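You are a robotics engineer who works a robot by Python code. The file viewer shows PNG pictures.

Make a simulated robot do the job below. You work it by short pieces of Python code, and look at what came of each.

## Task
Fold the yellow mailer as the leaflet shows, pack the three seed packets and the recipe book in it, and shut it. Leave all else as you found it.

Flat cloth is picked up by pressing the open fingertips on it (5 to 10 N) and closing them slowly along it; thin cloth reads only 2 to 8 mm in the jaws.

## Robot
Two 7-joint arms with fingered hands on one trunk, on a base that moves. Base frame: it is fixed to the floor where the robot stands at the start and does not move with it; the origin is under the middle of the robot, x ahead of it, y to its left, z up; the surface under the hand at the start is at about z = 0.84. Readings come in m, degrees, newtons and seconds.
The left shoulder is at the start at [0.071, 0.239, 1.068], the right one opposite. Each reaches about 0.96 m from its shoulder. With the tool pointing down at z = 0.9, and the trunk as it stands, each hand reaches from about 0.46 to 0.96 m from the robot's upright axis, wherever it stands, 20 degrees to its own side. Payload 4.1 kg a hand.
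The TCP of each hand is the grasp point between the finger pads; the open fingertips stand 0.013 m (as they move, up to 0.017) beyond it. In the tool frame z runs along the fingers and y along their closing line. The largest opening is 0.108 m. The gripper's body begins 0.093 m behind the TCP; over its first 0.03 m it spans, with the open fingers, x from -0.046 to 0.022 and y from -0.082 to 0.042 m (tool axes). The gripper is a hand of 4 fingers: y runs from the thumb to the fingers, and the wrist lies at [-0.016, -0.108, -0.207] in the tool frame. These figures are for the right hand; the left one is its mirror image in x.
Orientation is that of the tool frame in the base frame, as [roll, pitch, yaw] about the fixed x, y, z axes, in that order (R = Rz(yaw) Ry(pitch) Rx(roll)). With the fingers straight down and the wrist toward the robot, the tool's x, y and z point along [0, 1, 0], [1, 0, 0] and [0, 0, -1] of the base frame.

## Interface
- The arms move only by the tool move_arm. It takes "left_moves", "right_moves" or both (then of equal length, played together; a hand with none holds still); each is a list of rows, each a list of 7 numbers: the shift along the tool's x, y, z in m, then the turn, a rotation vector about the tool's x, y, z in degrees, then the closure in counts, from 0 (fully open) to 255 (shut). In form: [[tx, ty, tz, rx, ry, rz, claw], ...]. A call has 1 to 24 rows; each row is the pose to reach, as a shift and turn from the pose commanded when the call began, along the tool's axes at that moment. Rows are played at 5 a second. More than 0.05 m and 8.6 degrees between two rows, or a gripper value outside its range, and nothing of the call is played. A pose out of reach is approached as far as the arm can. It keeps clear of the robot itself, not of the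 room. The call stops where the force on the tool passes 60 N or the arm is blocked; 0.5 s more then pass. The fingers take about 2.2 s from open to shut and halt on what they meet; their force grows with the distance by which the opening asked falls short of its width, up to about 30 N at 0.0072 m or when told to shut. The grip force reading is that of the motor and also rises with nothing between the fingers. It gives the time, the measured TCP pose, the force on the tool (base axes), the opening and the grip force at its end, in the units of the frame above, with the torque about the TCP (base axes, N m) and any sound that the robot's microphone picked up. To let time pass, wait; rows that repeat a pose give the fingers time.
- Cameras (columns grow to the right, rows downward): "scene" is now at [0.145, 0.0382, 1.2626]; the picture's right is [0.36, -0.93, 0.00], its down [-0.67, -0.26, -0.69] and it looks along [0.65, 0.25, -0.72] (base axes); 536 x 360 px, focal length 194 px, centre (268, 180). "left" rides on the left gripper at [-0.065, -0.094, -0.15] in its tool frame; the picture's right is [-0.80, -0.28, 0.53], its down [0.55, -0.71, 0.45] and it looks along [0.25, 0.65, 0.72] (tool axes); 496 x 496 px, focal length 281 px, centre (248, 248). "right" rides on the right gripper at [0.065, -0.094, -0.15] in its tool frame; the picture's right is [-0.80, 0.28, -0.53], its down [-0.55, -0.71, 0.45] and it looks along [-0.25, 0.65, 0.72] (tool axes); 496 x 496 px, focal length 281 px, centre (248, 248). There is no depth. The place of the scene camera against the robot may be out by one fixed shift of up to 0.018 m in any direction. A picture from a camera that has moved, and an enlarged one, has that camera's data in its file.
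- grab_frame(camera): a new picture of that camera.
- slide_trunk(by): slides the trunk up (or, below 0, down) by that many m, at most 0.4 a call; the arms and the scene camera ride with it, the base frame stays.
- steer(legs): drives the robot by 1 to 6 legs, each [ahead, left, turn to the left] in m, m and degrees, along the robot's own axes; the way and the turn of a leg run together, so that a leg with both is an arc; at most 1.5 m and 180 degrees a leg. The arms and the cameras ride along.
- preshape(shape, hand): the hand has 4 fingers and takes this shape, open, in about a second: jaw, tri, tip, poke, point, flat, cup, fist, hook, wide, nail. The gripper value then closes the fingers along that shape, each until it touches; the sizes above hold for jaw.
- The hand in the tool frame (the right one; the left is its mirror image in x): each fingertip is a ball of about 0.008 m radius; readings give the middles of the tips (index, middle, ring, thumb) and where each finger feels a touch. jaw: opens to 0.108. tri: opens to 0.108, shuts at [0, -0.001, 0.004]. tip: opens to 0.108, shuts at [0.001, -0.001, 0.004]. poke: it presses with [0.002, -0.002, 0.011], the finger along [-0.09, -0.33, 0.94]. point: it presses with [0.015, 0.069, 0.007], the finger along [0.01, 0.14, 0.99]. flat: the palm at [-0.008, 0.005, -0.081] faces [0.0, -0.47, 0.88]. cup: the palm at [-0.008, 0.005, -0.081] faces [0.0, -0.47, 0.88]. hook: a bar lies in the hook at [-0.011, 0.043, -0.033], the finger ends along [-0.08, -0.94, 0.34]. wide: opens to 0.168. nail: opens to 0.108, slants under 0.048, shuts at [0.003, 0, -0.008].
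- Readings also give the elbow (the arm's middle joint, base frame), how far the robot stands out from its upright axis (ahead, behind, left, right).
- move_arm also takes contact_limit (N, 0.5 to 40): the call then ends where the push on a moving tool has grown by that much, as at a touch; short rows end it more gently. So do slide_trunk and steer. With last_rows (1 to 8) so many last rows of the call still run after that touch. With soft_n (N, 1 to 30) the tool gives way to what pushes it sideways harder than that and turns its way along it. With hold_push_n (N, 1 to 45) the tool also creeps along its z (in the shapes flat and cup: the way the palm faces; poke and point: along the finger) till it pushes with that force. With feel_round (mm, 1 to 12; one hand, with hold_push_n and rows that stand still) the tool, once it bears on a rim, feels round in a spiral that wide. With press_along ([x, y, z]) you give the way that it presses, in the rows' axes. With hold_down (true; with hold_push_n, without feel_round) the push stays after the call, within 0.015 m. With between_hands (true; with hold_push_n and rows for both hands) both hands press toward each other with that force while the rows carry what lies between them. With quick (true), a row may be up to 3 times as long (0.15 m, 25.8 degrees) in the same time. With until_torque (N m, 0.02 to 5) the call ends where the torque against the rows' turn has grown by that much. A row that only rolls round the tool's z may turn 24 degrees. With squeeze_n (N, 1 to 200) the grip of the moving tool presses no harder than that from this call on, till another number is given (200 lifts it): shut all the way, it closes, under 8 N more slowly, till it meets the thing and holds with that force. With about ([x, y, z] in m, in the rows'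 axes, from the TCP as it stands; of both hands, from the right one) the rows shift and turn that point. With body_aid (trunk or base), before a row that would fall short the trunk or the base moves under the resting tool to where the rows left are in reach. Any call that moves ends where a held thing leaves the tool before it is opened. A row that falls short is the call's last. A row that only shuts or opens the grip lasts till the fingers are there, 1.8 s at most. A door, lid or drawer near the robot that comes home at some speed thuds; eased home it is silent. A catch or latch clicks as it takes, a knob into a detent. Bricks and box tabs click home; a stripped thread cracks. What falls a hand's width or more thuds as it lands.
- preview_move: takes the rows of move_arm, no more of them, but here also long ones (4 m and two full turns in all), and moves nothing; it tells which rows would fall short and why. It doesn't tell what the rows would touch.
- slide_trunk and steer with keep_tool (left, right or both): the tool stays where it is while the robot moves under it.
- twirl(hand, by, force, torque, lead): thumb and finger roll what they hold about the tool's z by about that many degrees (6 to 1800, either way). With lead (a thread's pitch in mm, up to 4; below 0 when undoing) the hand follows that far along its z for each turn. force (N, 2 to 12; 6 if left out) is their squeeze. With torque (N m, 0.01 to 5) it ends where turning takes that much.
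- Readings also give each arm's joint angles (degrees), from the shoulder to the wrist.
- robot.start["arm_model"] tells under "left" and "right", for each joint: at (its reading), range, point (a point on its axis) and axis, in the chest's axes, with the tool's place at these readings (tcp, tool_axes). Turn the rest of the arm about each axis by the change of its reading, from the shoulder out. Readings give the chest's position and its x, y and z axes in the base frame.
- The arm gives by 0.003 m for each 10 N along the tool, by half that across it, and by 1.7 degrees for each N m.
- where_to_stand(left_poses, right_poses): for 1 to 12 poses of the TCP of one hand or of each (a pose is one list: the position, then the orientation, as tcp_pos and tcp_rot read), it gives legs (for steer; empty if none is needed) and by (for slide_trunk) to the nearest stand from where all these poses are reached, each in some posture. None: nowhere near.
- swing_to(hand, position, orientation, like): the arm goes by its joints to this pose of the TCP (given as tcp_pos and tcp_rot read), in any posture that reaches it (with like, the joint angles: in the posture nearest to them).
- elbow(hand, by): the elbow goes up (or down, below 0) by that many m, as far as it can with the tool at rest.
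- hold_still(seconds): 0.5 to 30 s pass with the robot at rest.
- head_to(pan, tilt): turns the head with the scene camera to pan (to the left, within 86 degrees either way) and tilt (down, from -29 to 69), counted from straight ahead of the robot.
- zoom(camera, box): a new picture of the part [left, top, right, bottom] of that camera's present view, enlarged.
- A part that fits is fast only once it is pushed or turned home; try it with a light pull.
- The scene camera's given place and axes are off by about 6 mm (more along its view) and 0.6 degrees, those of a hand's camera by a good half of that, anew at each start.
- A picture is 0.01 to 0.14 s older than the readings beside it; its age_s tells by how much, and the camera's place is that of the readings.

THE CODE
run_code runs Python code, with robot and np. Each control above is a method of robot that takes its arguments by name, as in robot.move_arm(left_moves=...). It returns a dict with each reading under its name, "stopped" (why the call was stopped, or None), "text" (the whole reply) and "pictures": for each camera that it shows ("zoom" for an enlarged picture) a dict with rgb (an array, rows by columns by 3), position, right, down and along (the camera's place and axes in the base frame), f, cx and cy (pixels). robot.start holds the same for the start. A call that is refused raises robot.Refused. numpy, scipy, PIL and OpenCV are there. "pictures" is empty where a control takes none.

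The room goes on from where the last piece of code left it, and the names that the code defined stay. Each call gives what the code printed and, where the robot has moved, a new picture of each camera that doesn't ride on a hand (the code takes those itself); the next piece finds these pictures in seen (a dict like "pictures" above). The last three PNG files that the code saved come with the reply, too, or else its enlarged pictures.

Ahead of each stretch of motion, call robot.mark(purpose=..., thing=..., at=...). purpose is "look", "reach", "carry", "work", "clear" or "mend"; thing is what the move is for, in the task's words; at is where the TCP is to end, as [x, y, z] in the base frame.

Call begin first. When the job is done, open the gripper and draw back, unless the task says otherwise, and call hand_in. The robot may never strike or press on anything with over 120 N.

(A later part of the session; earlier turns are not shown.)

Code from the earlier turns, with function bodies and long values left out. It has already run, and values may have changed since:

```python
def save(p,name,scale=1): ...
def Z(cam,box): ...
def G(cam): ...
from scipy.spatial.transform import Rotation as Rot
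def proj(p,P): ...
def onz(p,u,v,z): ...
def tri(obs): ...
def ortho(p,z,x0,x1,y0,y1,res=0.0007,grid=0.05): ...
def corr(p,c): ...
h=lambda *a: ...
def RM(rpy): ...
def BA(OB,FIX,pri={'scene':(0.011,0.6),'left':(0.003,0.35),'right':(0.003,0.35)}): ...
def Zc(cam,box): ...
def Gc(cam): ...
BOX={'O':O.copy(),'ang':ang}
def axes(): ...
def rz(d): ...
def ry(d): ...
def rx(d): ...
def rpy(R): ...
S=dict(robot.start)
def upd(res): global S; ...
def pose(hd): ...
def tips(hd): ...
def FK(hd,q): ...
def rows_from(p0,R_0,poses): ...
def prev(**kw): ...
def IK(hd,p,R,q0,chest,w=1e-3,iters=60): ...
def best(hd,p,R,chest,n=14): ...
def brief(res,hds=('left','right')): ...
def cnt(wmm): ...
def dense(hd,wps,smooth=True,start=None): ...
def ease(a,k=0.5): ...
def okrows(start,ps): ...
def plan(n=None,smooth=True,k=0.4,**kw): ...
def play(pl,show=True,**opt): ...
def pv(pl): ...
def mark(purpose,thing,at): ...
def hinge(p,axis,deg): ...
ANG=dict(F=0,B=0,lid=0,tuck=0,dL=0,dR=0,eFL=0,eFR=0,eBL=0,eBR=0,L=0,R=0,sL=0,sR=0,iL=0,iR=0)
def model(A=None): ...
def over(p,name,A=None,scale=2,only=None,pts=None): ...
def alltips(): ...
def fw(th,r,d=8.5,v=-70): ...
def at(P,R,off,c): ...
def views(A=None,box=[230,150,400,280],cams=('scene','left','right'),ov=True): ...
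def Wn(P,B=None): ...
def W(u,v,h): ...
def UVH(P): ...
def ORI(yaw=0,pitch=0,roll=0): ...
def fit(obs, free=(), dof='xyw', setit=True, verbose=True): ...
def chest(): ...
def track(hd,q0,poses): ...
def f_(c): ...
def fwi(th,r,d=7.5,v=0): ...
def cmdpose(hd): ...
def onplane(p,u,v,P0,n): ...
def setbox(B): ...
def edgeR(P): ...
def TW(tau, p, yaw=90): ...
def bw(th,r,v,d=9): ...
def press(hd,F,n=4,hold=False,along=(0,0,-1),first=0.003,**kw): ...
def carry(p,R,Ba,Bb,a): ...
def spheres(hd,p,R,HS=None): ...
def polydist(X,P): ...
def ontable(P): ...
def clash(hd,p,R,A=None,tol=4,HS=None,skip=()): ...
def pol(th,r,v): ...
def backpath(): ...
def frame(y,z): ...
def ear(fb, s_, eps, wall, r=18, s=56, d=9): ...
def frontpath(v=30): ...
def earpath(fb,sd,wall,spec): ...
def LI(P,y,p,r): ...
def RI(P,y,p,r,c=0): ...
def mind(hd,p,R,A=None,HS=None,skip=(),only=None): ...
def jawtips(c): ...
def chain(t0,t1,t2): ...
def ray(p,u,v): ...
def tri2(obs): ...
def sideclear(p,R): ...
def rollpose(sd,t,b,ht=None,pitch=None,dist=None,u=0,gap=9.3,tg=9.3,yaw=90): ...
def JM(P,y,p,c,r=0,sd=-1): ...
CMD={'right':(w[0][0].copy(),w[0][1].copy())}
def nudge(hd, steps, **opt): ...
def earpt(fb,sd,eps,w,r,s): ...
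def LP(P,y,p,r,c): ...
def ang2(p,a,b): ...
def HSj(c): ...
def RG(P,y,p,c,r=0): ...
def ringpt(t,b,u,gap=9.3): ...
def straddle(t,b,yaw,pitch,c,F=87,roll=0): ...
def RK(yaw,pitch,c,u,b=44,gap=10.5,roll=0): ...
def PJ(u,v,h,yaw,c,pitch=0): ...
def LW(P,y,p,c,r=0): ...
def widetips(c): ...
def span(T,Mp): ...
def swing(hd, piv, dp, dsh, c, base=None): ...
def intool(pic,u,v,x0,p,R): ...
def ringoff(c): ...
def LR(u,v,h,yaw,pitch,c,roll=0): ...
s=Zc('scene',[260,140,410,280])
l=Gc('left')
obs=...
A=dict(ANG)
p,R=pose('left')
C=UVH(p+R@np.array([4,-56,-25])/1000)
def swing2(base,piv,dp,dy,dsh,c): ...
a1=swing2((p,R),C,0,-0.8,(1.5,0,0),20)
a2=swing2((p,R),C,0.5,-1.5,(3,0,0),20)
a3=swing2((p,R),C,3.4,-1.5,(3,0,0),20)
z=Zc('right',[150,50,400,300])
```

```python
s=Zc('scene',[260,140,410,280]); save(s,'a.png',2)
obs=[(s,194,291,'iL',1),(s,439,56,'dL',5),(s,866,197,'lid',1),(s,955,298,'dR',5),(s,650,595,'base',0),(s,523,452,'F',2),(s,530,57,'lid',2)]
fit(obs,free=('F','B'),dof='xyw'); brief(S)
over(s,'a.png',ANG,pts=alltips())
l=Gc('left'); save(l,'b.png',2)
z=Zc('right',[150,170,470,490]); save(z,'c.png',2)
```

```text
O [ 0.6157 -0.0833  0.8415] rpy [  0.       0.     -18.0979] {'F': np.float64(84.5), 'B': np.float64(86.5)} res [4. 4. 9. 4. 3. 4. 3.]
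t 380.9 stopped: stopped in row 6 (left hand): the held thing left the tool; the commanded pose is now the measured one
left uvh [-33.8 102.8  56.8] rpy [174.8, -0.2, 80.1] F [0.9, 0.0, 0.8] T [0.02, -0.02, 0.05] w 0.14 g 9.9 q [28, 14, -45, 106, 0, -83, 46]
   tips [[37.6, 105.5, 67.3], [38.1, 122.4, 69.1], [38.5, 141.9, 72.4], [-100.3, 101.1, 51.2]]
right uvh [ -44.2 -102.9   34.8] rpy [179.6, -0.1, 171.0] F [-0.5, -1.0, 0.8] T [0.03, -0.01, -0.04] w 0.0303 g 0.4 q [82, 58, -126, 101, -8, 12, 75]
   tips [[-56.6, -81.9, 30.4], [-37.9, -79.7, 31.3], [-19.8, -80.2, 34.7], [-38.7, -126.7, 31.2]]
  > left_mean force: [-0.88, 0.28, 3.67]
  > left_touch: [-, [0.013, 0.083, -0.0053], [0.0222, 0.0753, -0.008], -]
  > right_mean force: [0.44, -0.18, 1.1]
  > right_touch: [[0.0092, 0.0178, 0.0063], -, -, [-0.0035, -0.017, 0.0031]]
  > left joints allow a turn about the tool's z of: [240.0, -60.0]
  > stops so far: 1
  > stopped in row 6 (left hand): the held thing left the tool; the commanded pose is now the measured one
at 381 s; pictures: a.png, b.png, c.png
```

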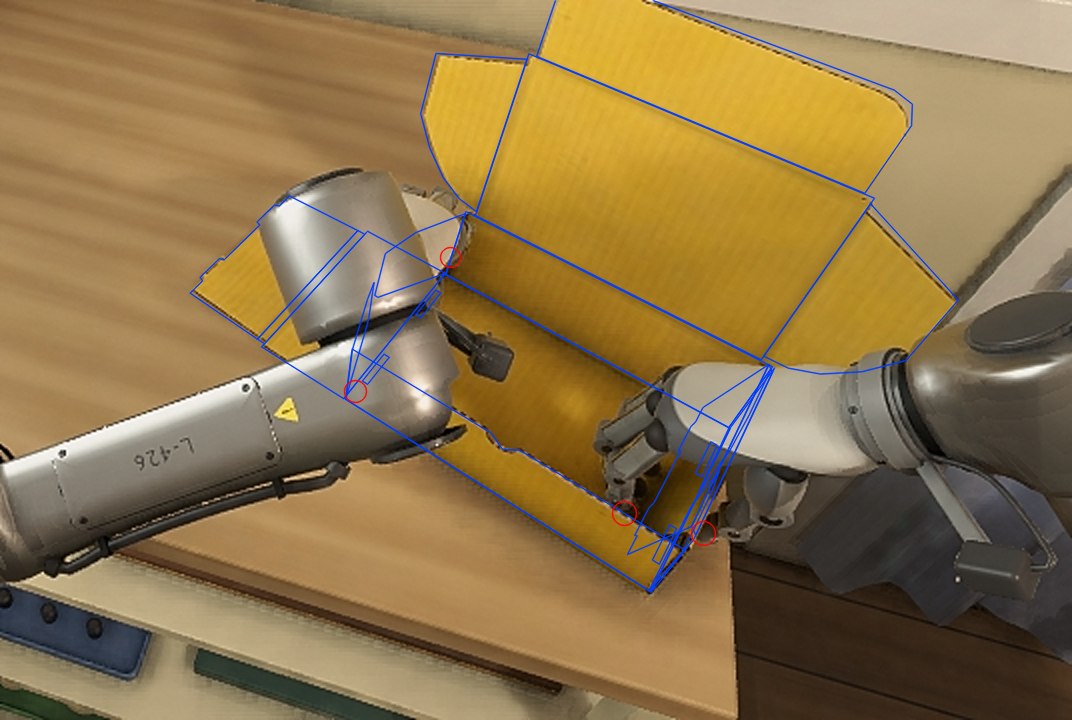

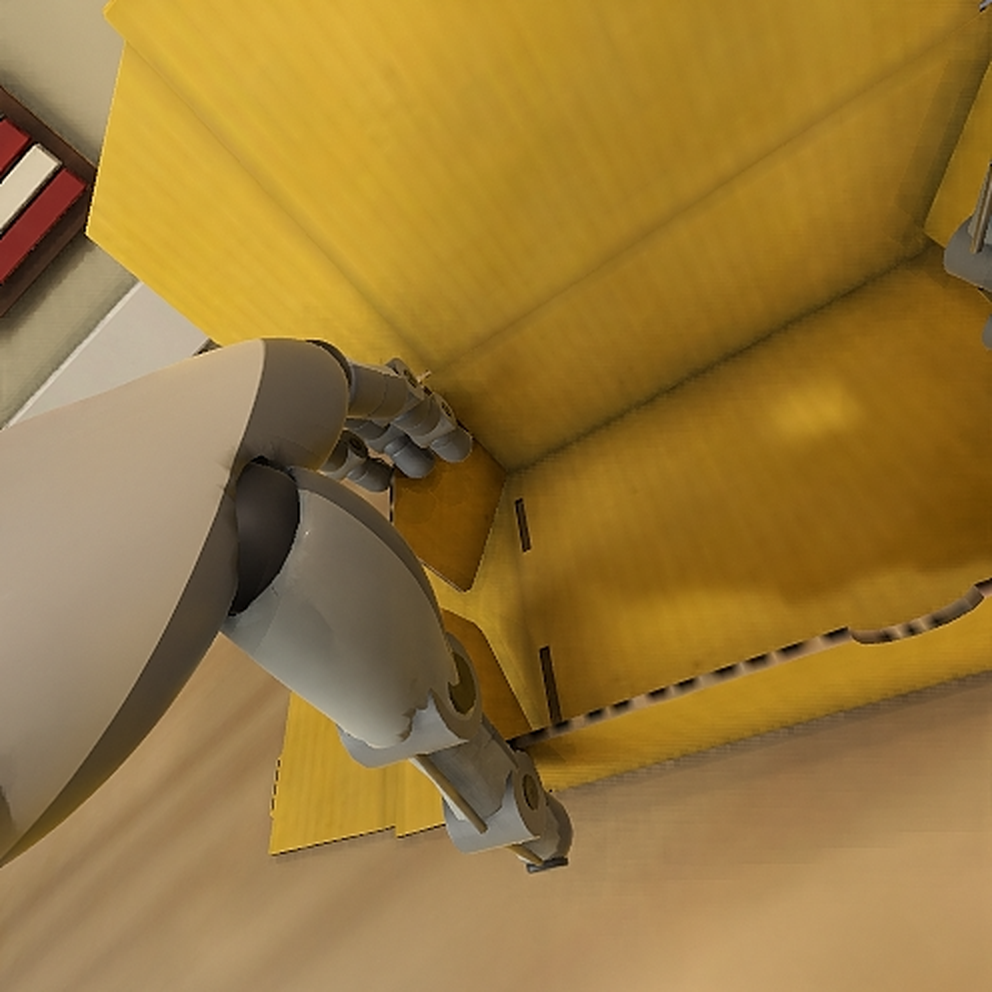

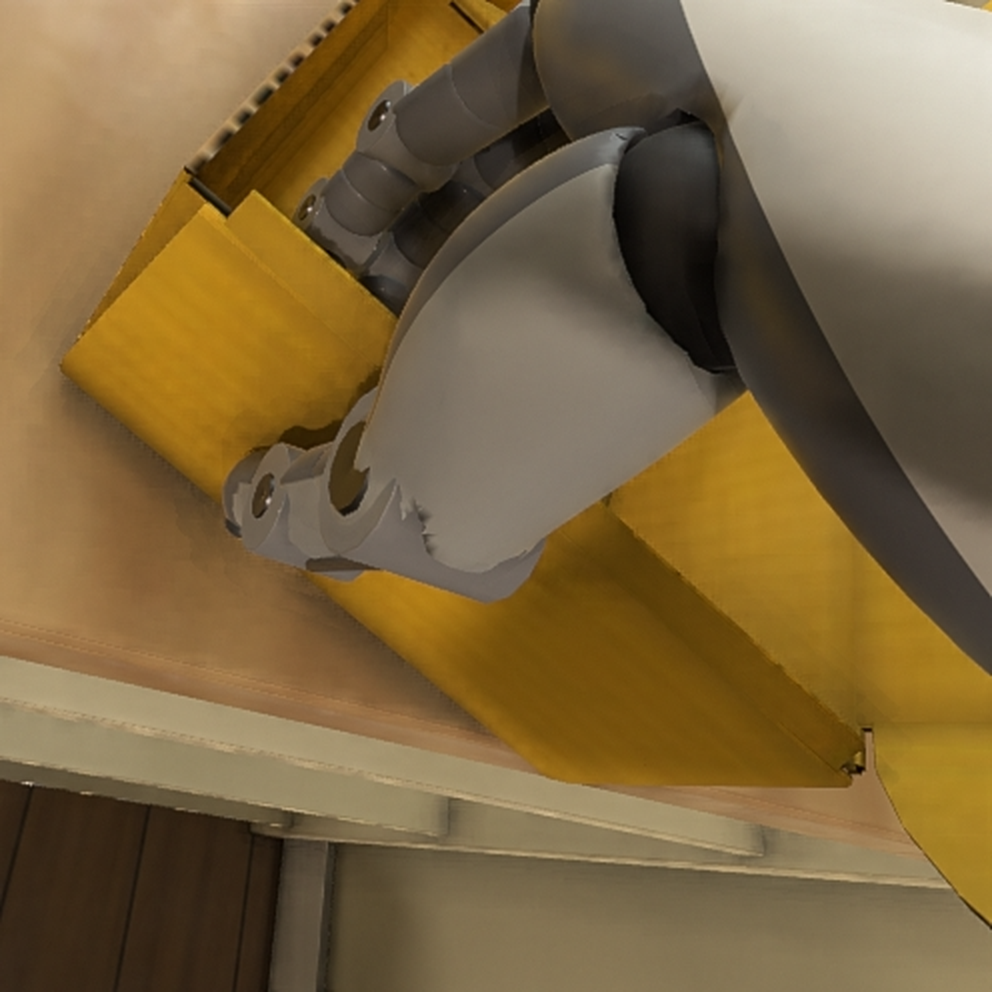

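```python
CMD['left']=pose('left')
r=nudge('left',[(0,0,-1,50),(0,0,-2,55),(0,0,-2.5,60),(0,0,-2.5,60),(0,0,-2.5,60)],squeeze_n=5)
print(S['left_fingertips'])
s=Zc('scene',[260,140,410,280]); over(s,'a.png',ANG,pts=alltips())
z=Zc('left',[150,170,290,310]); over(z,'b.png',A,pts=tips('left'))
z=Zc('right',[150,50,400,300]); save(z,'c.png',2)
```

```text
t 382.9 stopped: None
left uvh [-35.4 102.7  52.9] rpy [174.8, -0.2, 80.0] F [-0.2, 0.2, 2.3] T [0.02, -0.18, -0.07] w 0.1283 g 0.1 q [27, 14, -45, 106, 0, -82, 46]
   tips [[37.4, 104.3, 61.4], [33.6, 121.9, 60.0], [32.5, 140.3, 65.8], [-107.6, 101.4, 50.1]]
  > left_mean force: [-0.2, -0.64, 2.23]
  > left_touch: [-, [0.0154, 0.0778, -0.0088], [0.0224, 0.0703, -0.0072], -]
  > right_mean force: [0.33, -0.72, 0.88]
  > right_touch: [[0.0102, 0.0176, 0.0074], -, -, [-0.0038, -0.0172, 0.0034]]
  > left joints allow a turn about the tool's z of: [240.0, -60.0]
  > stops so far: 1
[[-0.0087, 0.0727, -0.0019], [0.0093, 0.0713, -0.0006], [0.0277, 0.0733, -0.0062], [0.0088, -0.0717, -0.0037]]
at 383 s; pictures: scene, a.png, b.png, c.png
```

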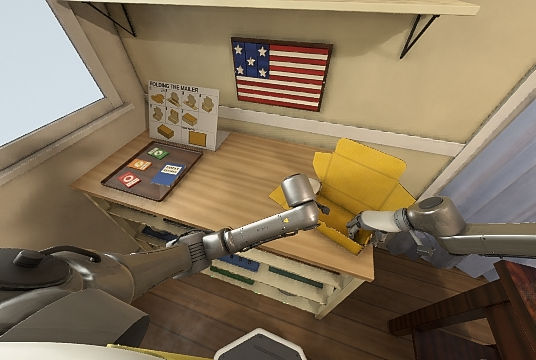

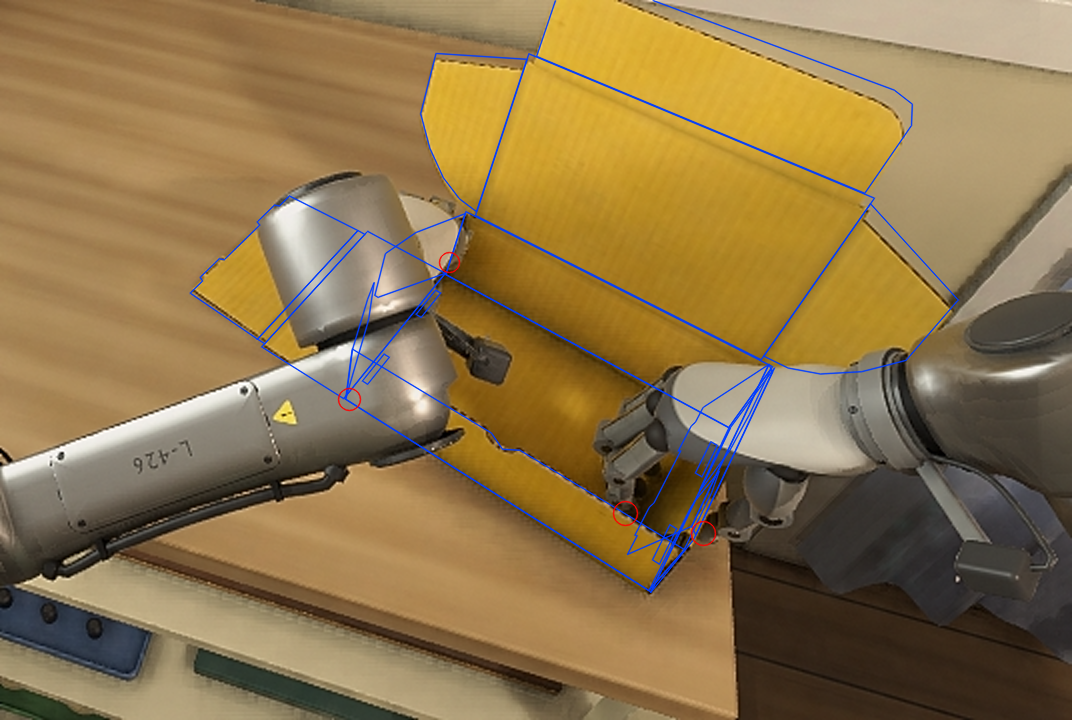

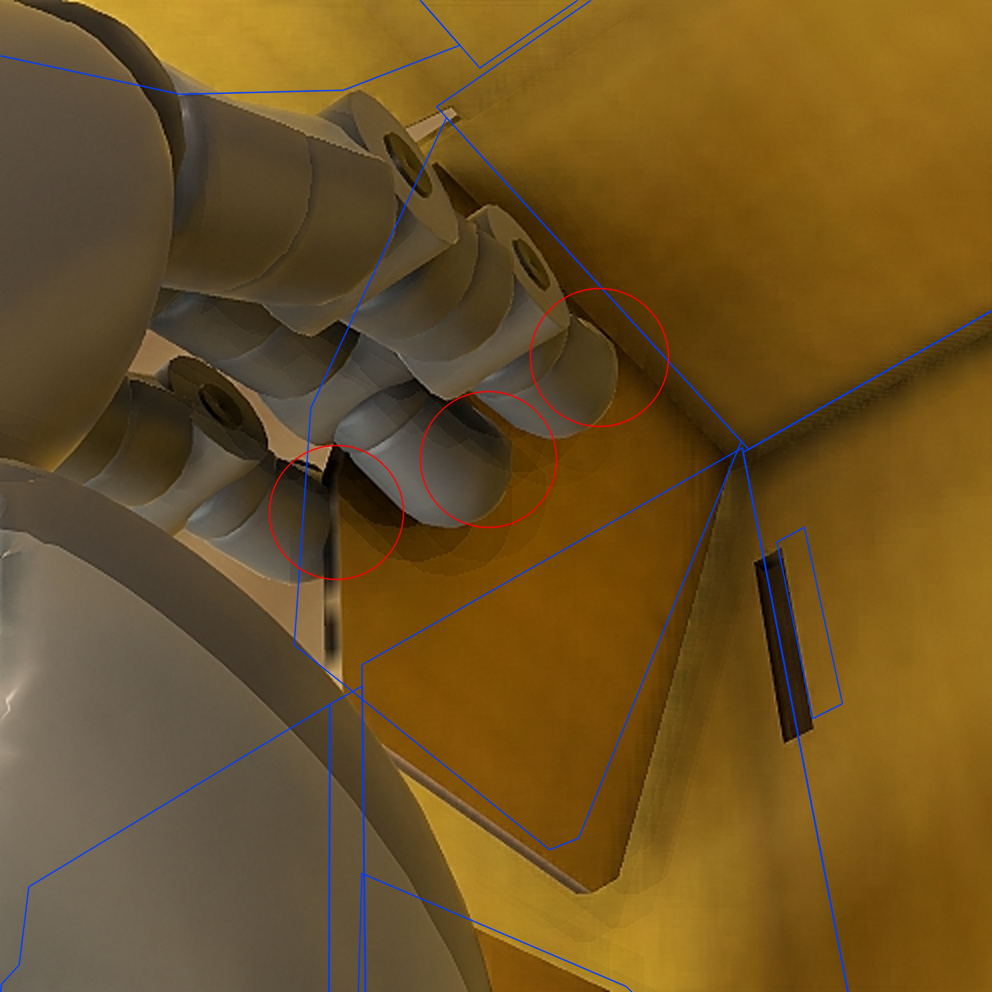

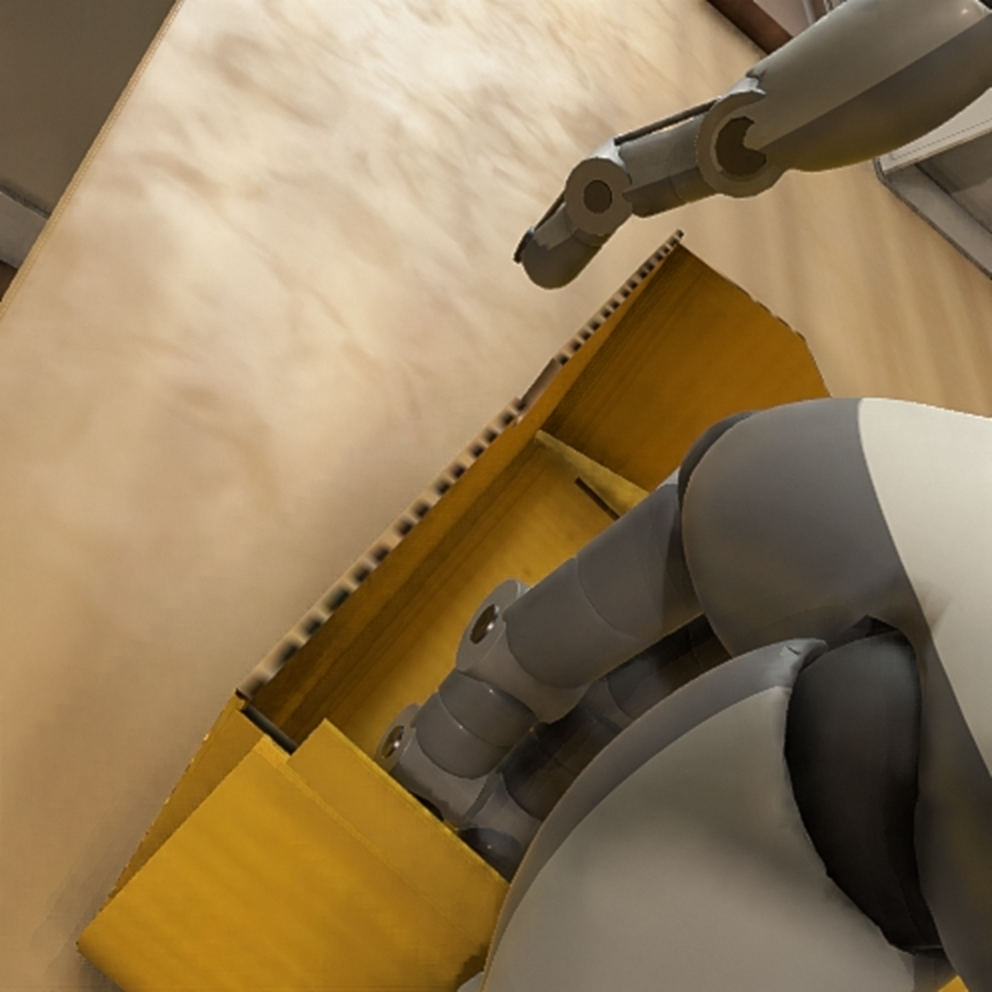

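```python
r=nudge('left',[(1.6,0.2,0.3,65),(3.3,.4,.6,70),(5,0.6,0.9,75),(6.4,.8,1.1,80),(6.4,.8,1.1,80),(6.4,.8,1.1,80)],squeeze_n=5)
print(S['left_fingertips'])
s=Zc('scene',[260,140,410,280]); over(s,'a.png',ANG,pts=alltips())
z=Zc('left',[150,170,290,310]); over(z,'b.png',A,pts=tips('left'))
z=Zc('right',[150,50,400,300]); save(z,'c.png',2)
```

```text
t 384.6 stopped: None
left uvh [-27.4 104.6  54.1] rpy [174.9, -0.2, 80.0] F [-1.1, -0.7, 1.3] T [-0.01, -0.03, -0.07] w 0.1195 g 5.0 q [28, 14, -45, 104, 0, -82, 46]
   tips [[36.6, 106.1, 58.9], [35.5, 122.8, 58.0], [40.4, 142.2, 66.9], [-90.9, 103.4, 48.1]]
  > left_mean force: [-0.98, 0.22, 0.74]
  > left_touch: [-, [0.016, 0.0758, -0.0102], [0.0219, 0.0691, -0.0082], [0.0031, -0.0541, -0.0231]]
  > right_mean force: [0.12, 0.21, 0.43]
  > right_touch: [[0.0099, 0.0178, 0.007], -, -, [-0.0031, -0.0177, 0.0025]]
  > left joints allow a turn about the tool's z of: [240.0, -70.0]
  > stops so far: 1
[[-0.0075, 0.0638, 0.0008], [0.0092, 0.065, 0.0019], [0.0277, 0.0733, -0.0062], [0.0077, -0.0633, 0.0004]]
at 385 s; pictures: scene, a.png, b.png, c.png
```

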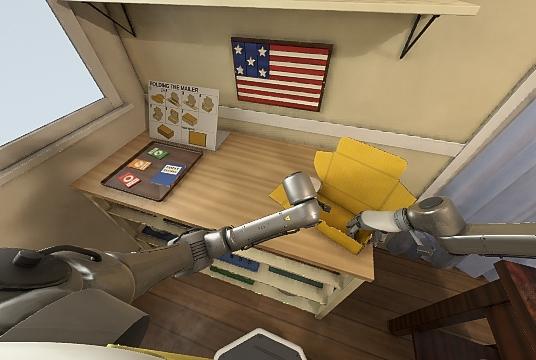

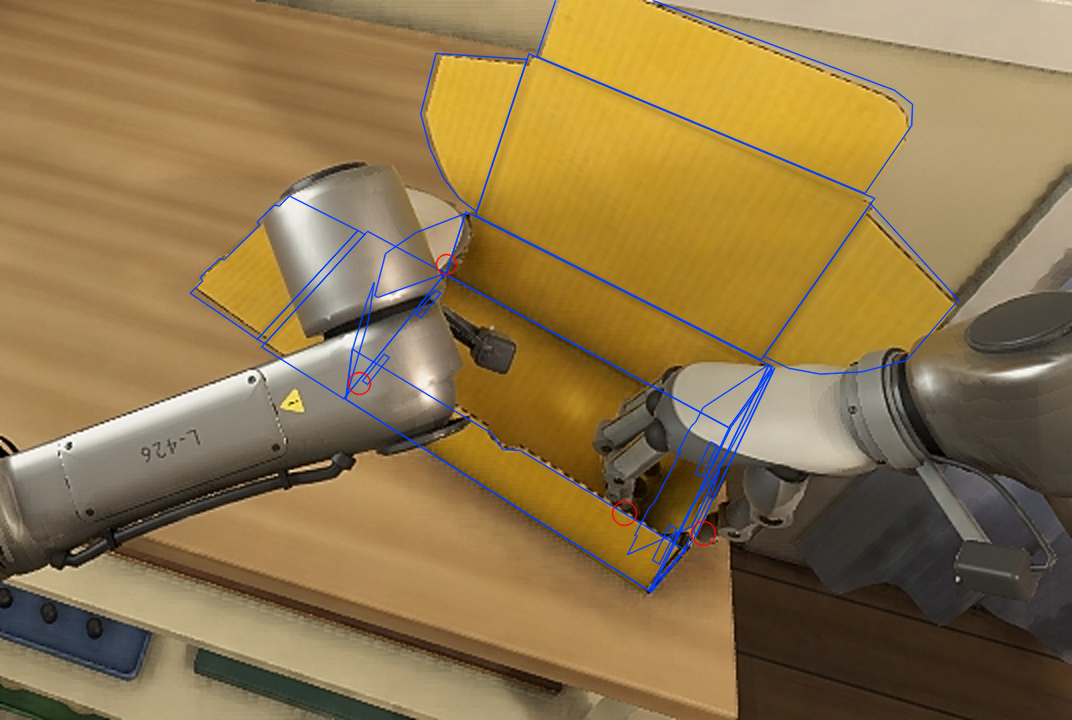

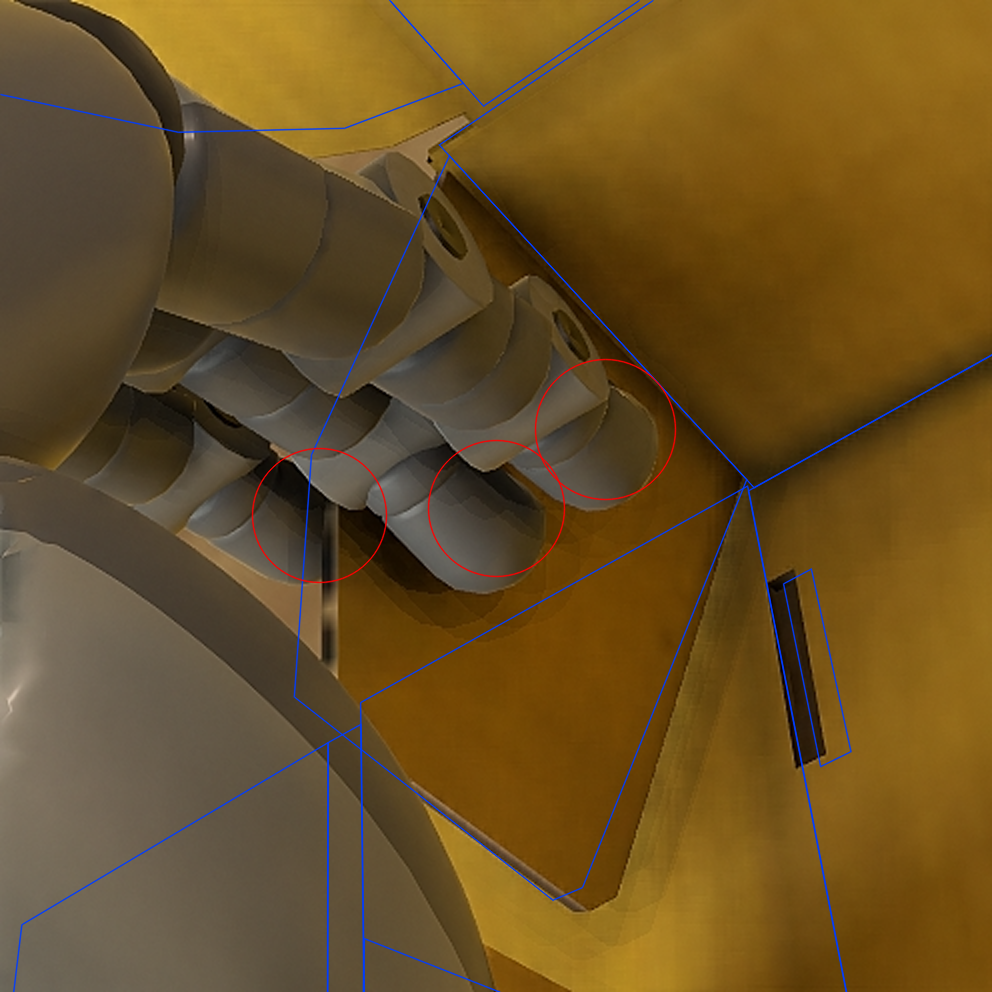

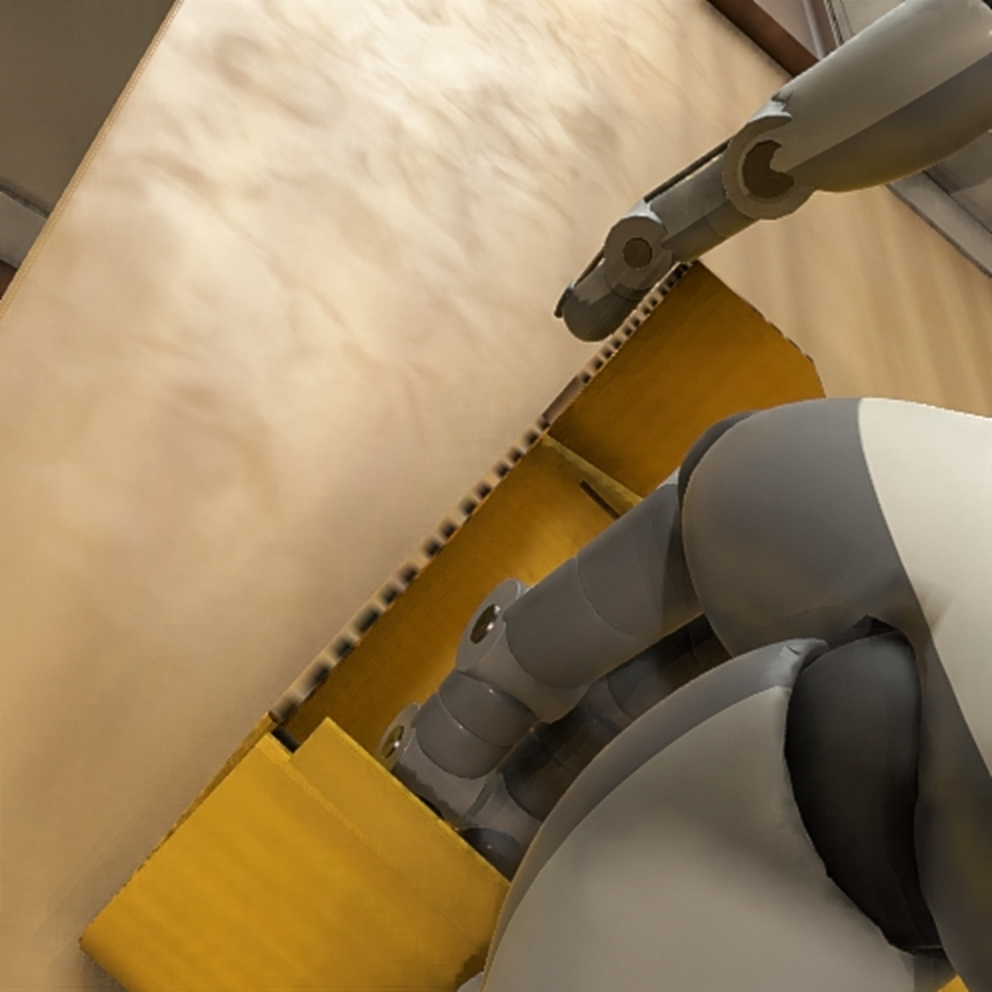

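```python
r=nudge('left',[(-1.5,0,-1.2),(-3,0,-2.5),(-3,0,-2.5),(-3,0,-2.5)])
s=Zc('scene',[260,140,410,280]); over(s,'a.png',ANG,pts=alltips())
z=Zc('left',[396,0,496,200]); save(z,'b.png',2)
z=Zc('right',[150,170,470,490]); save(z,'c.png',2)
```

```text
t 386.3 stopped: None
left uvh [-31.4 103.1  52.2] rpy [175.0, -0.3, 80.1] F [-0.2, 0.1, 0.7] T [0.0, 0.01, -0.05] w 0.1129 g 0.0 q [28, 14, -45, 105, 0, -82, 46]
   tips [[32.4, 103.0, 54.7], [28.7, 120.5, 54.6], [37.1, 141.4, 65.7], [-95.8, 102.5, 46.1]]
  > left_mean force: [0.45, 0.02, 0.66]
  > left_touch: [-, [0.0173, 0.0738, -0.011], [0.0216, 0.0699, -0.0089], [0.0036, -0.05, -0.0245]]
  > right_mean force: [0.17, 0.08, 1.05]
  > right_touch: [[0.0094, 0.0173, 0.0072], -, -, [-0.0022, -0.0169, 0.0026]]
  > left joints allow a turn about the tool's z of: [240.0, -60.0]
  > stops so far: 1
at 386 s; pictures: scene, a.png, b.png, c.png
```

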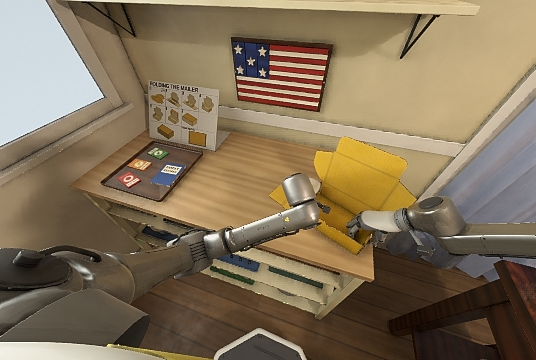

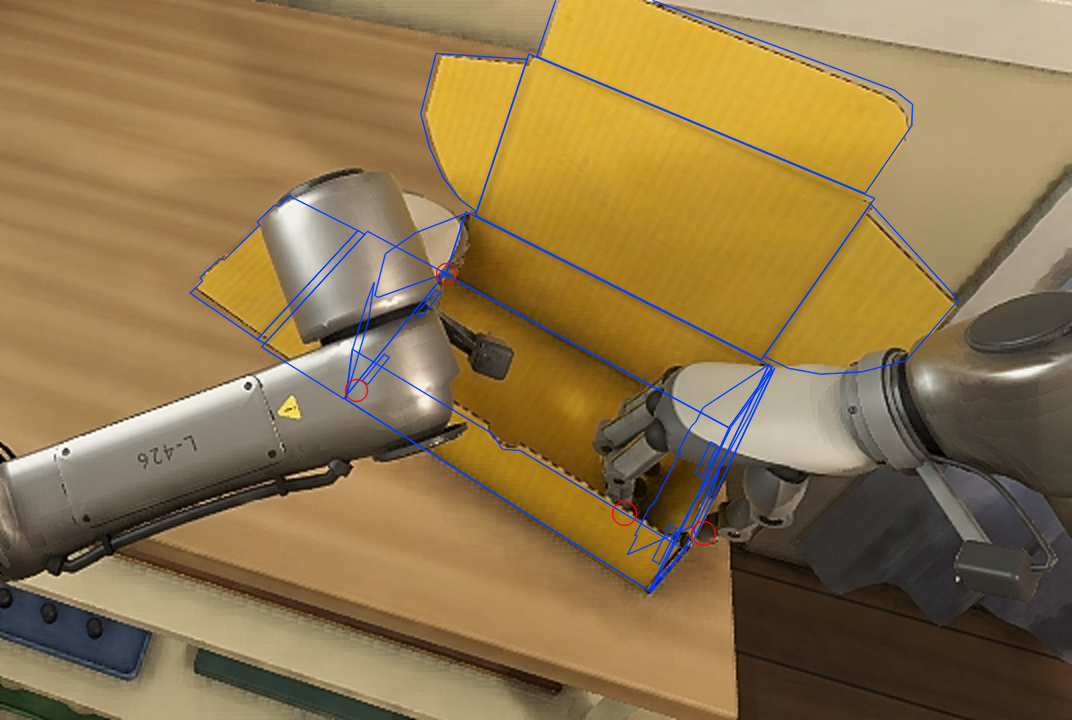

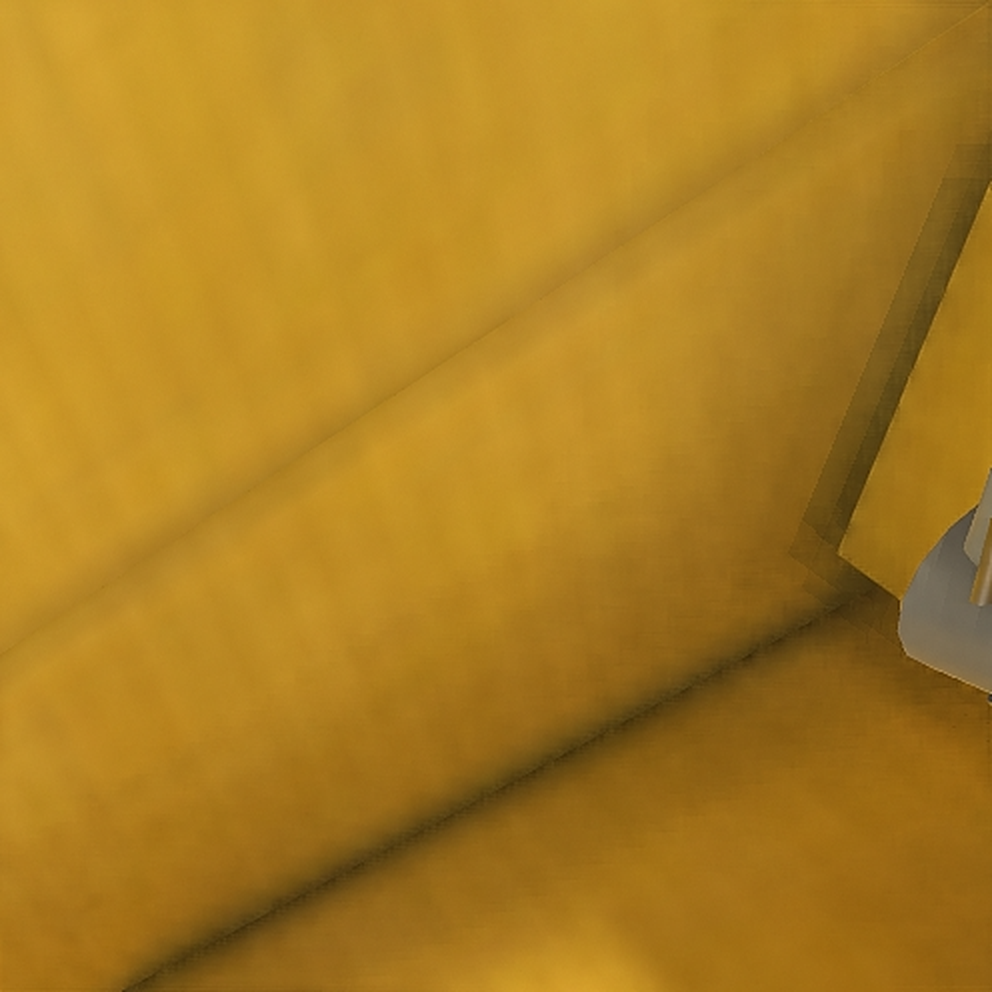

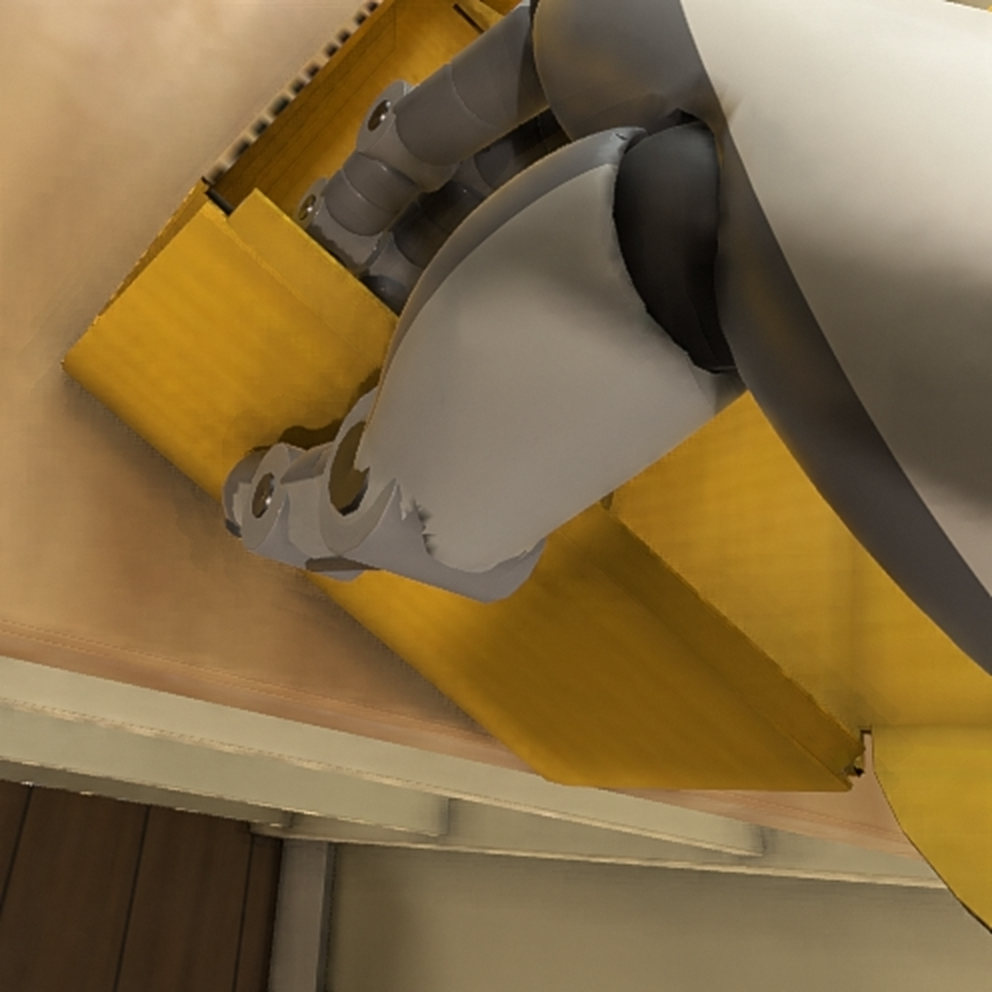

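```python
r=nudge('left',[(-0.5,0,-2),(-1,0,-4),(-1,0,-4)])
p,R=pose('right'); th=UVH(tips('right')[3]); print(th)
rows=[]
for k,c in ((0.2,188),(0.4,199),(0.6,210),(0.8,221),(1,232),(1,245),(1,245),(1,245),(1,245),(1,245)):
    a=swing2((p,R),th,0,-8.5*min(1,k*1.6),(0,0,-4*k),c)
    rows.append((a[0]-a[1][:,1]*0.011*k,a[1],c))
print(np.round(UVH(rows[-1][0]),1), sideclear(rows[-1][0],rows[-1][1]))
mark('work','right inner wall of the mailer',rows[-1][0])
r=play({'right':rows},squeeze_n=8); CMD['right']=rows[-1][:2]
s=Zc('scene',[260,140,410,280]); over(s,'a.png',ANG,pts=alltips())
z=Zc('left',[346,20,496,220]); save(z,'b.png',2)
z=Zc('right',[150,170,470,490]); save(z,'c.png',2)
```

```text
t 387.2 stopped: None
left uvh [-33.  103.9  46.8] rpy [175.0, -0.3, 80.1] F [-1.3, 0.6, 0.3] T [0.0, -0.04, -0.01] w 0.113 g 0.6 q [27, 14, -45, 104, 0, -82, 46]
   tips [[30.8, 103.8, 49.3], [27.3, 122.1, 48.0], [35.4, 142.2, 60.3], [-96.9, 102.5, 41.5]]
  > left_touch: [-, [0.0173, 0.0739, -0.0142], [0.0222, 0.0711, -0.0103], [0.0021, -0.0478, -0.0293]]
  > right_touch: [[0.0107, 0.0185, 0.0077], -, -, [-0.0028, -0.0173, 0.003]]
  > left joints allow a turn about the tool's z of: [240.0, -60.0]
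  > stops so far: 1
[ -38.6299 -126.5593   31.2268]
[ -40.5 -113.2   30.7] 395
t 390.0 stopped: None
right uvh [ -40.3 -112.    32.4] rpy [179.5, -0.3, 162.2] F [0.0, 0.3, 1.9] T [0.02, 0.0, 0.02] w 0.0171 g 8.2 q [80, 60, -124, 104, -7, 6, 78]
   tips [[-49.1, -97.7, 28.8], [-31.2, -96.9, 29.0], [-11.7, -98.4, 32.4], [-40.1, -125.0, 30.5]]
  > left_mean force: [-0.54, -0.5, 0.18]
  > left_touch: [-, [0.0173, 0.0742, -0.0136], [0.0222, 0.0713, -0.0112], [0.0016, -0.0479, -0.0296]]
  > right_mean force: [0.68, 0.89, 1.27]
  > right_touch: [[0.0098, 0.0088, 0.0037], [-0.0093, 0.0076, 0.0046], [-0.0272, 0.0074, 0.001], [-0.0008, -0.007, 0.003]]
  > right joints allow a turn about the tool's z of: [150.0, -300.0]
  > stops so far: 1
at 390 s; pictures: scene, a.png, b.png, c.png
```

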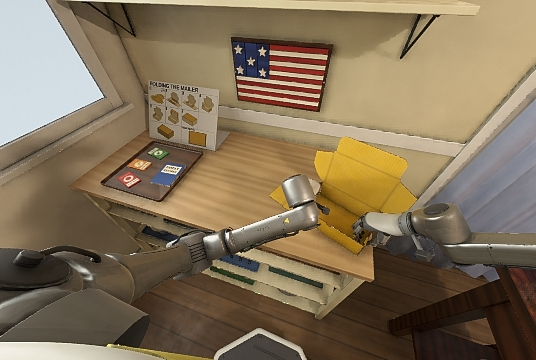

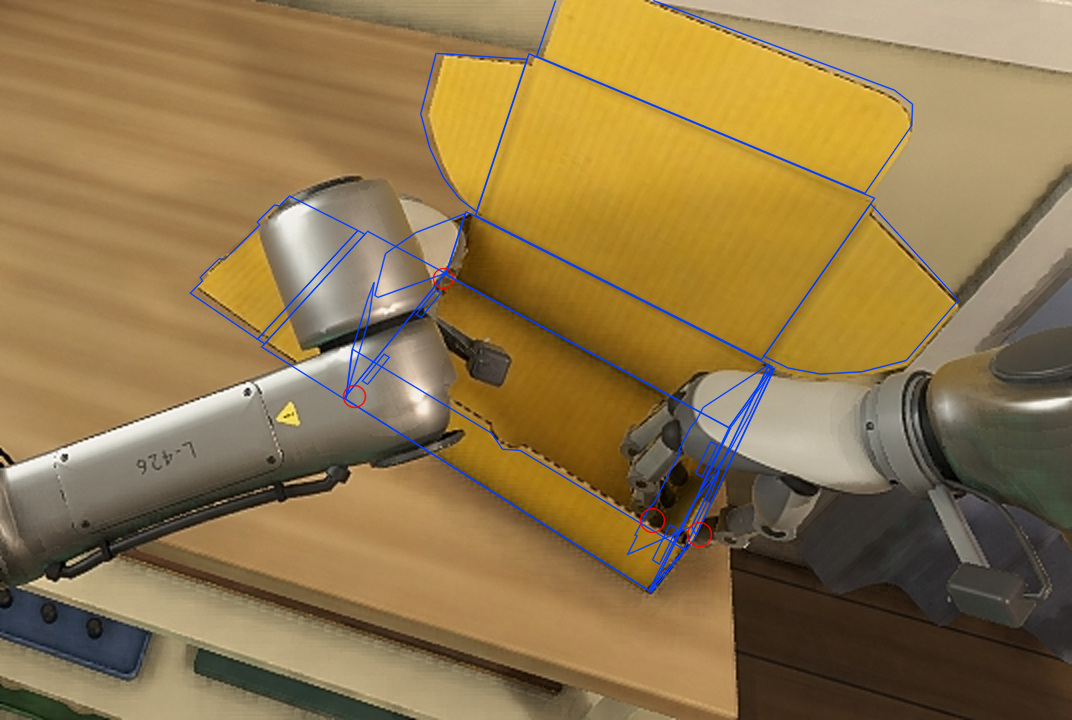

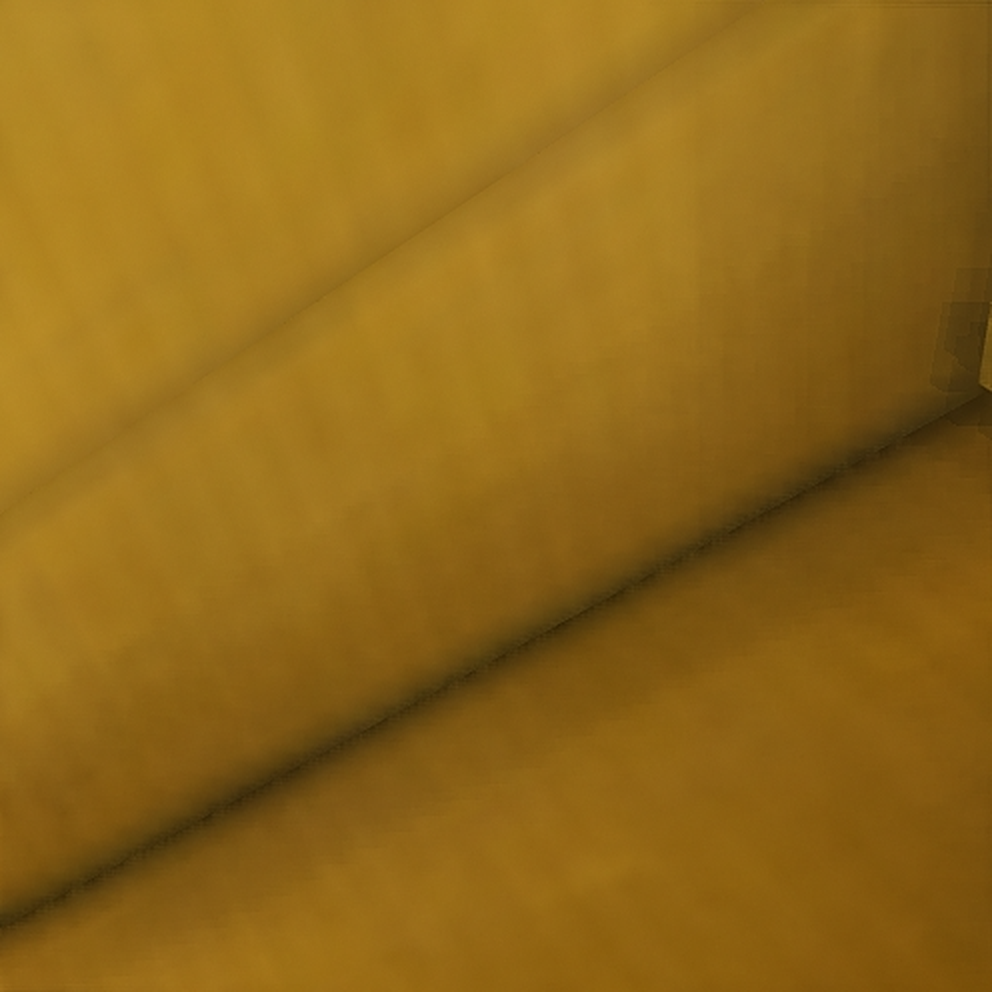

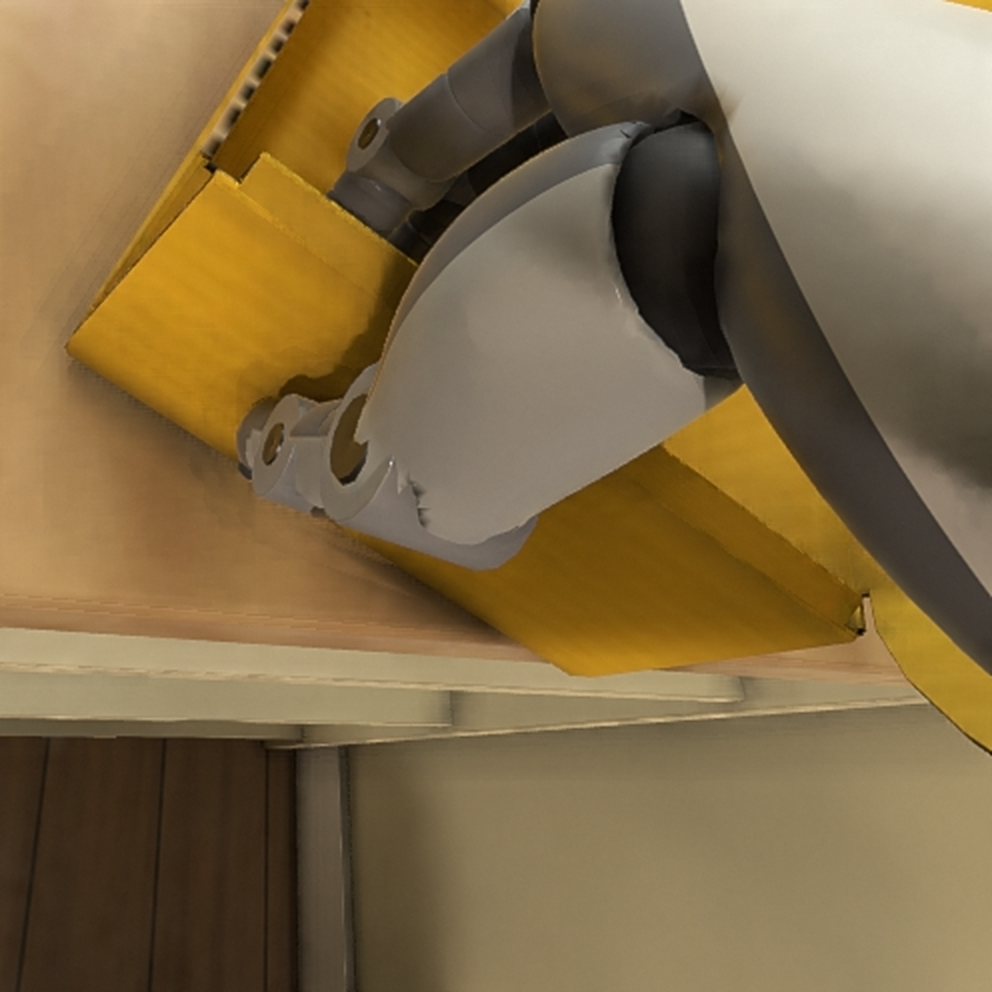

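```python
z=Zc('right',[190,195,270,275]); save(z,'a.png',2); zr1=z
z=Zc('right',[400,340,460,400]); save(z,'b.png',2); zr2=z
z=Zc('scene',[365,215,415,265]); save(z,'c.png',2); zs=z
print(zs['rgb'].shape)
```

```text
(360, 536, 3)
at 390 s; pictures: a.png, b.png, c.png
```

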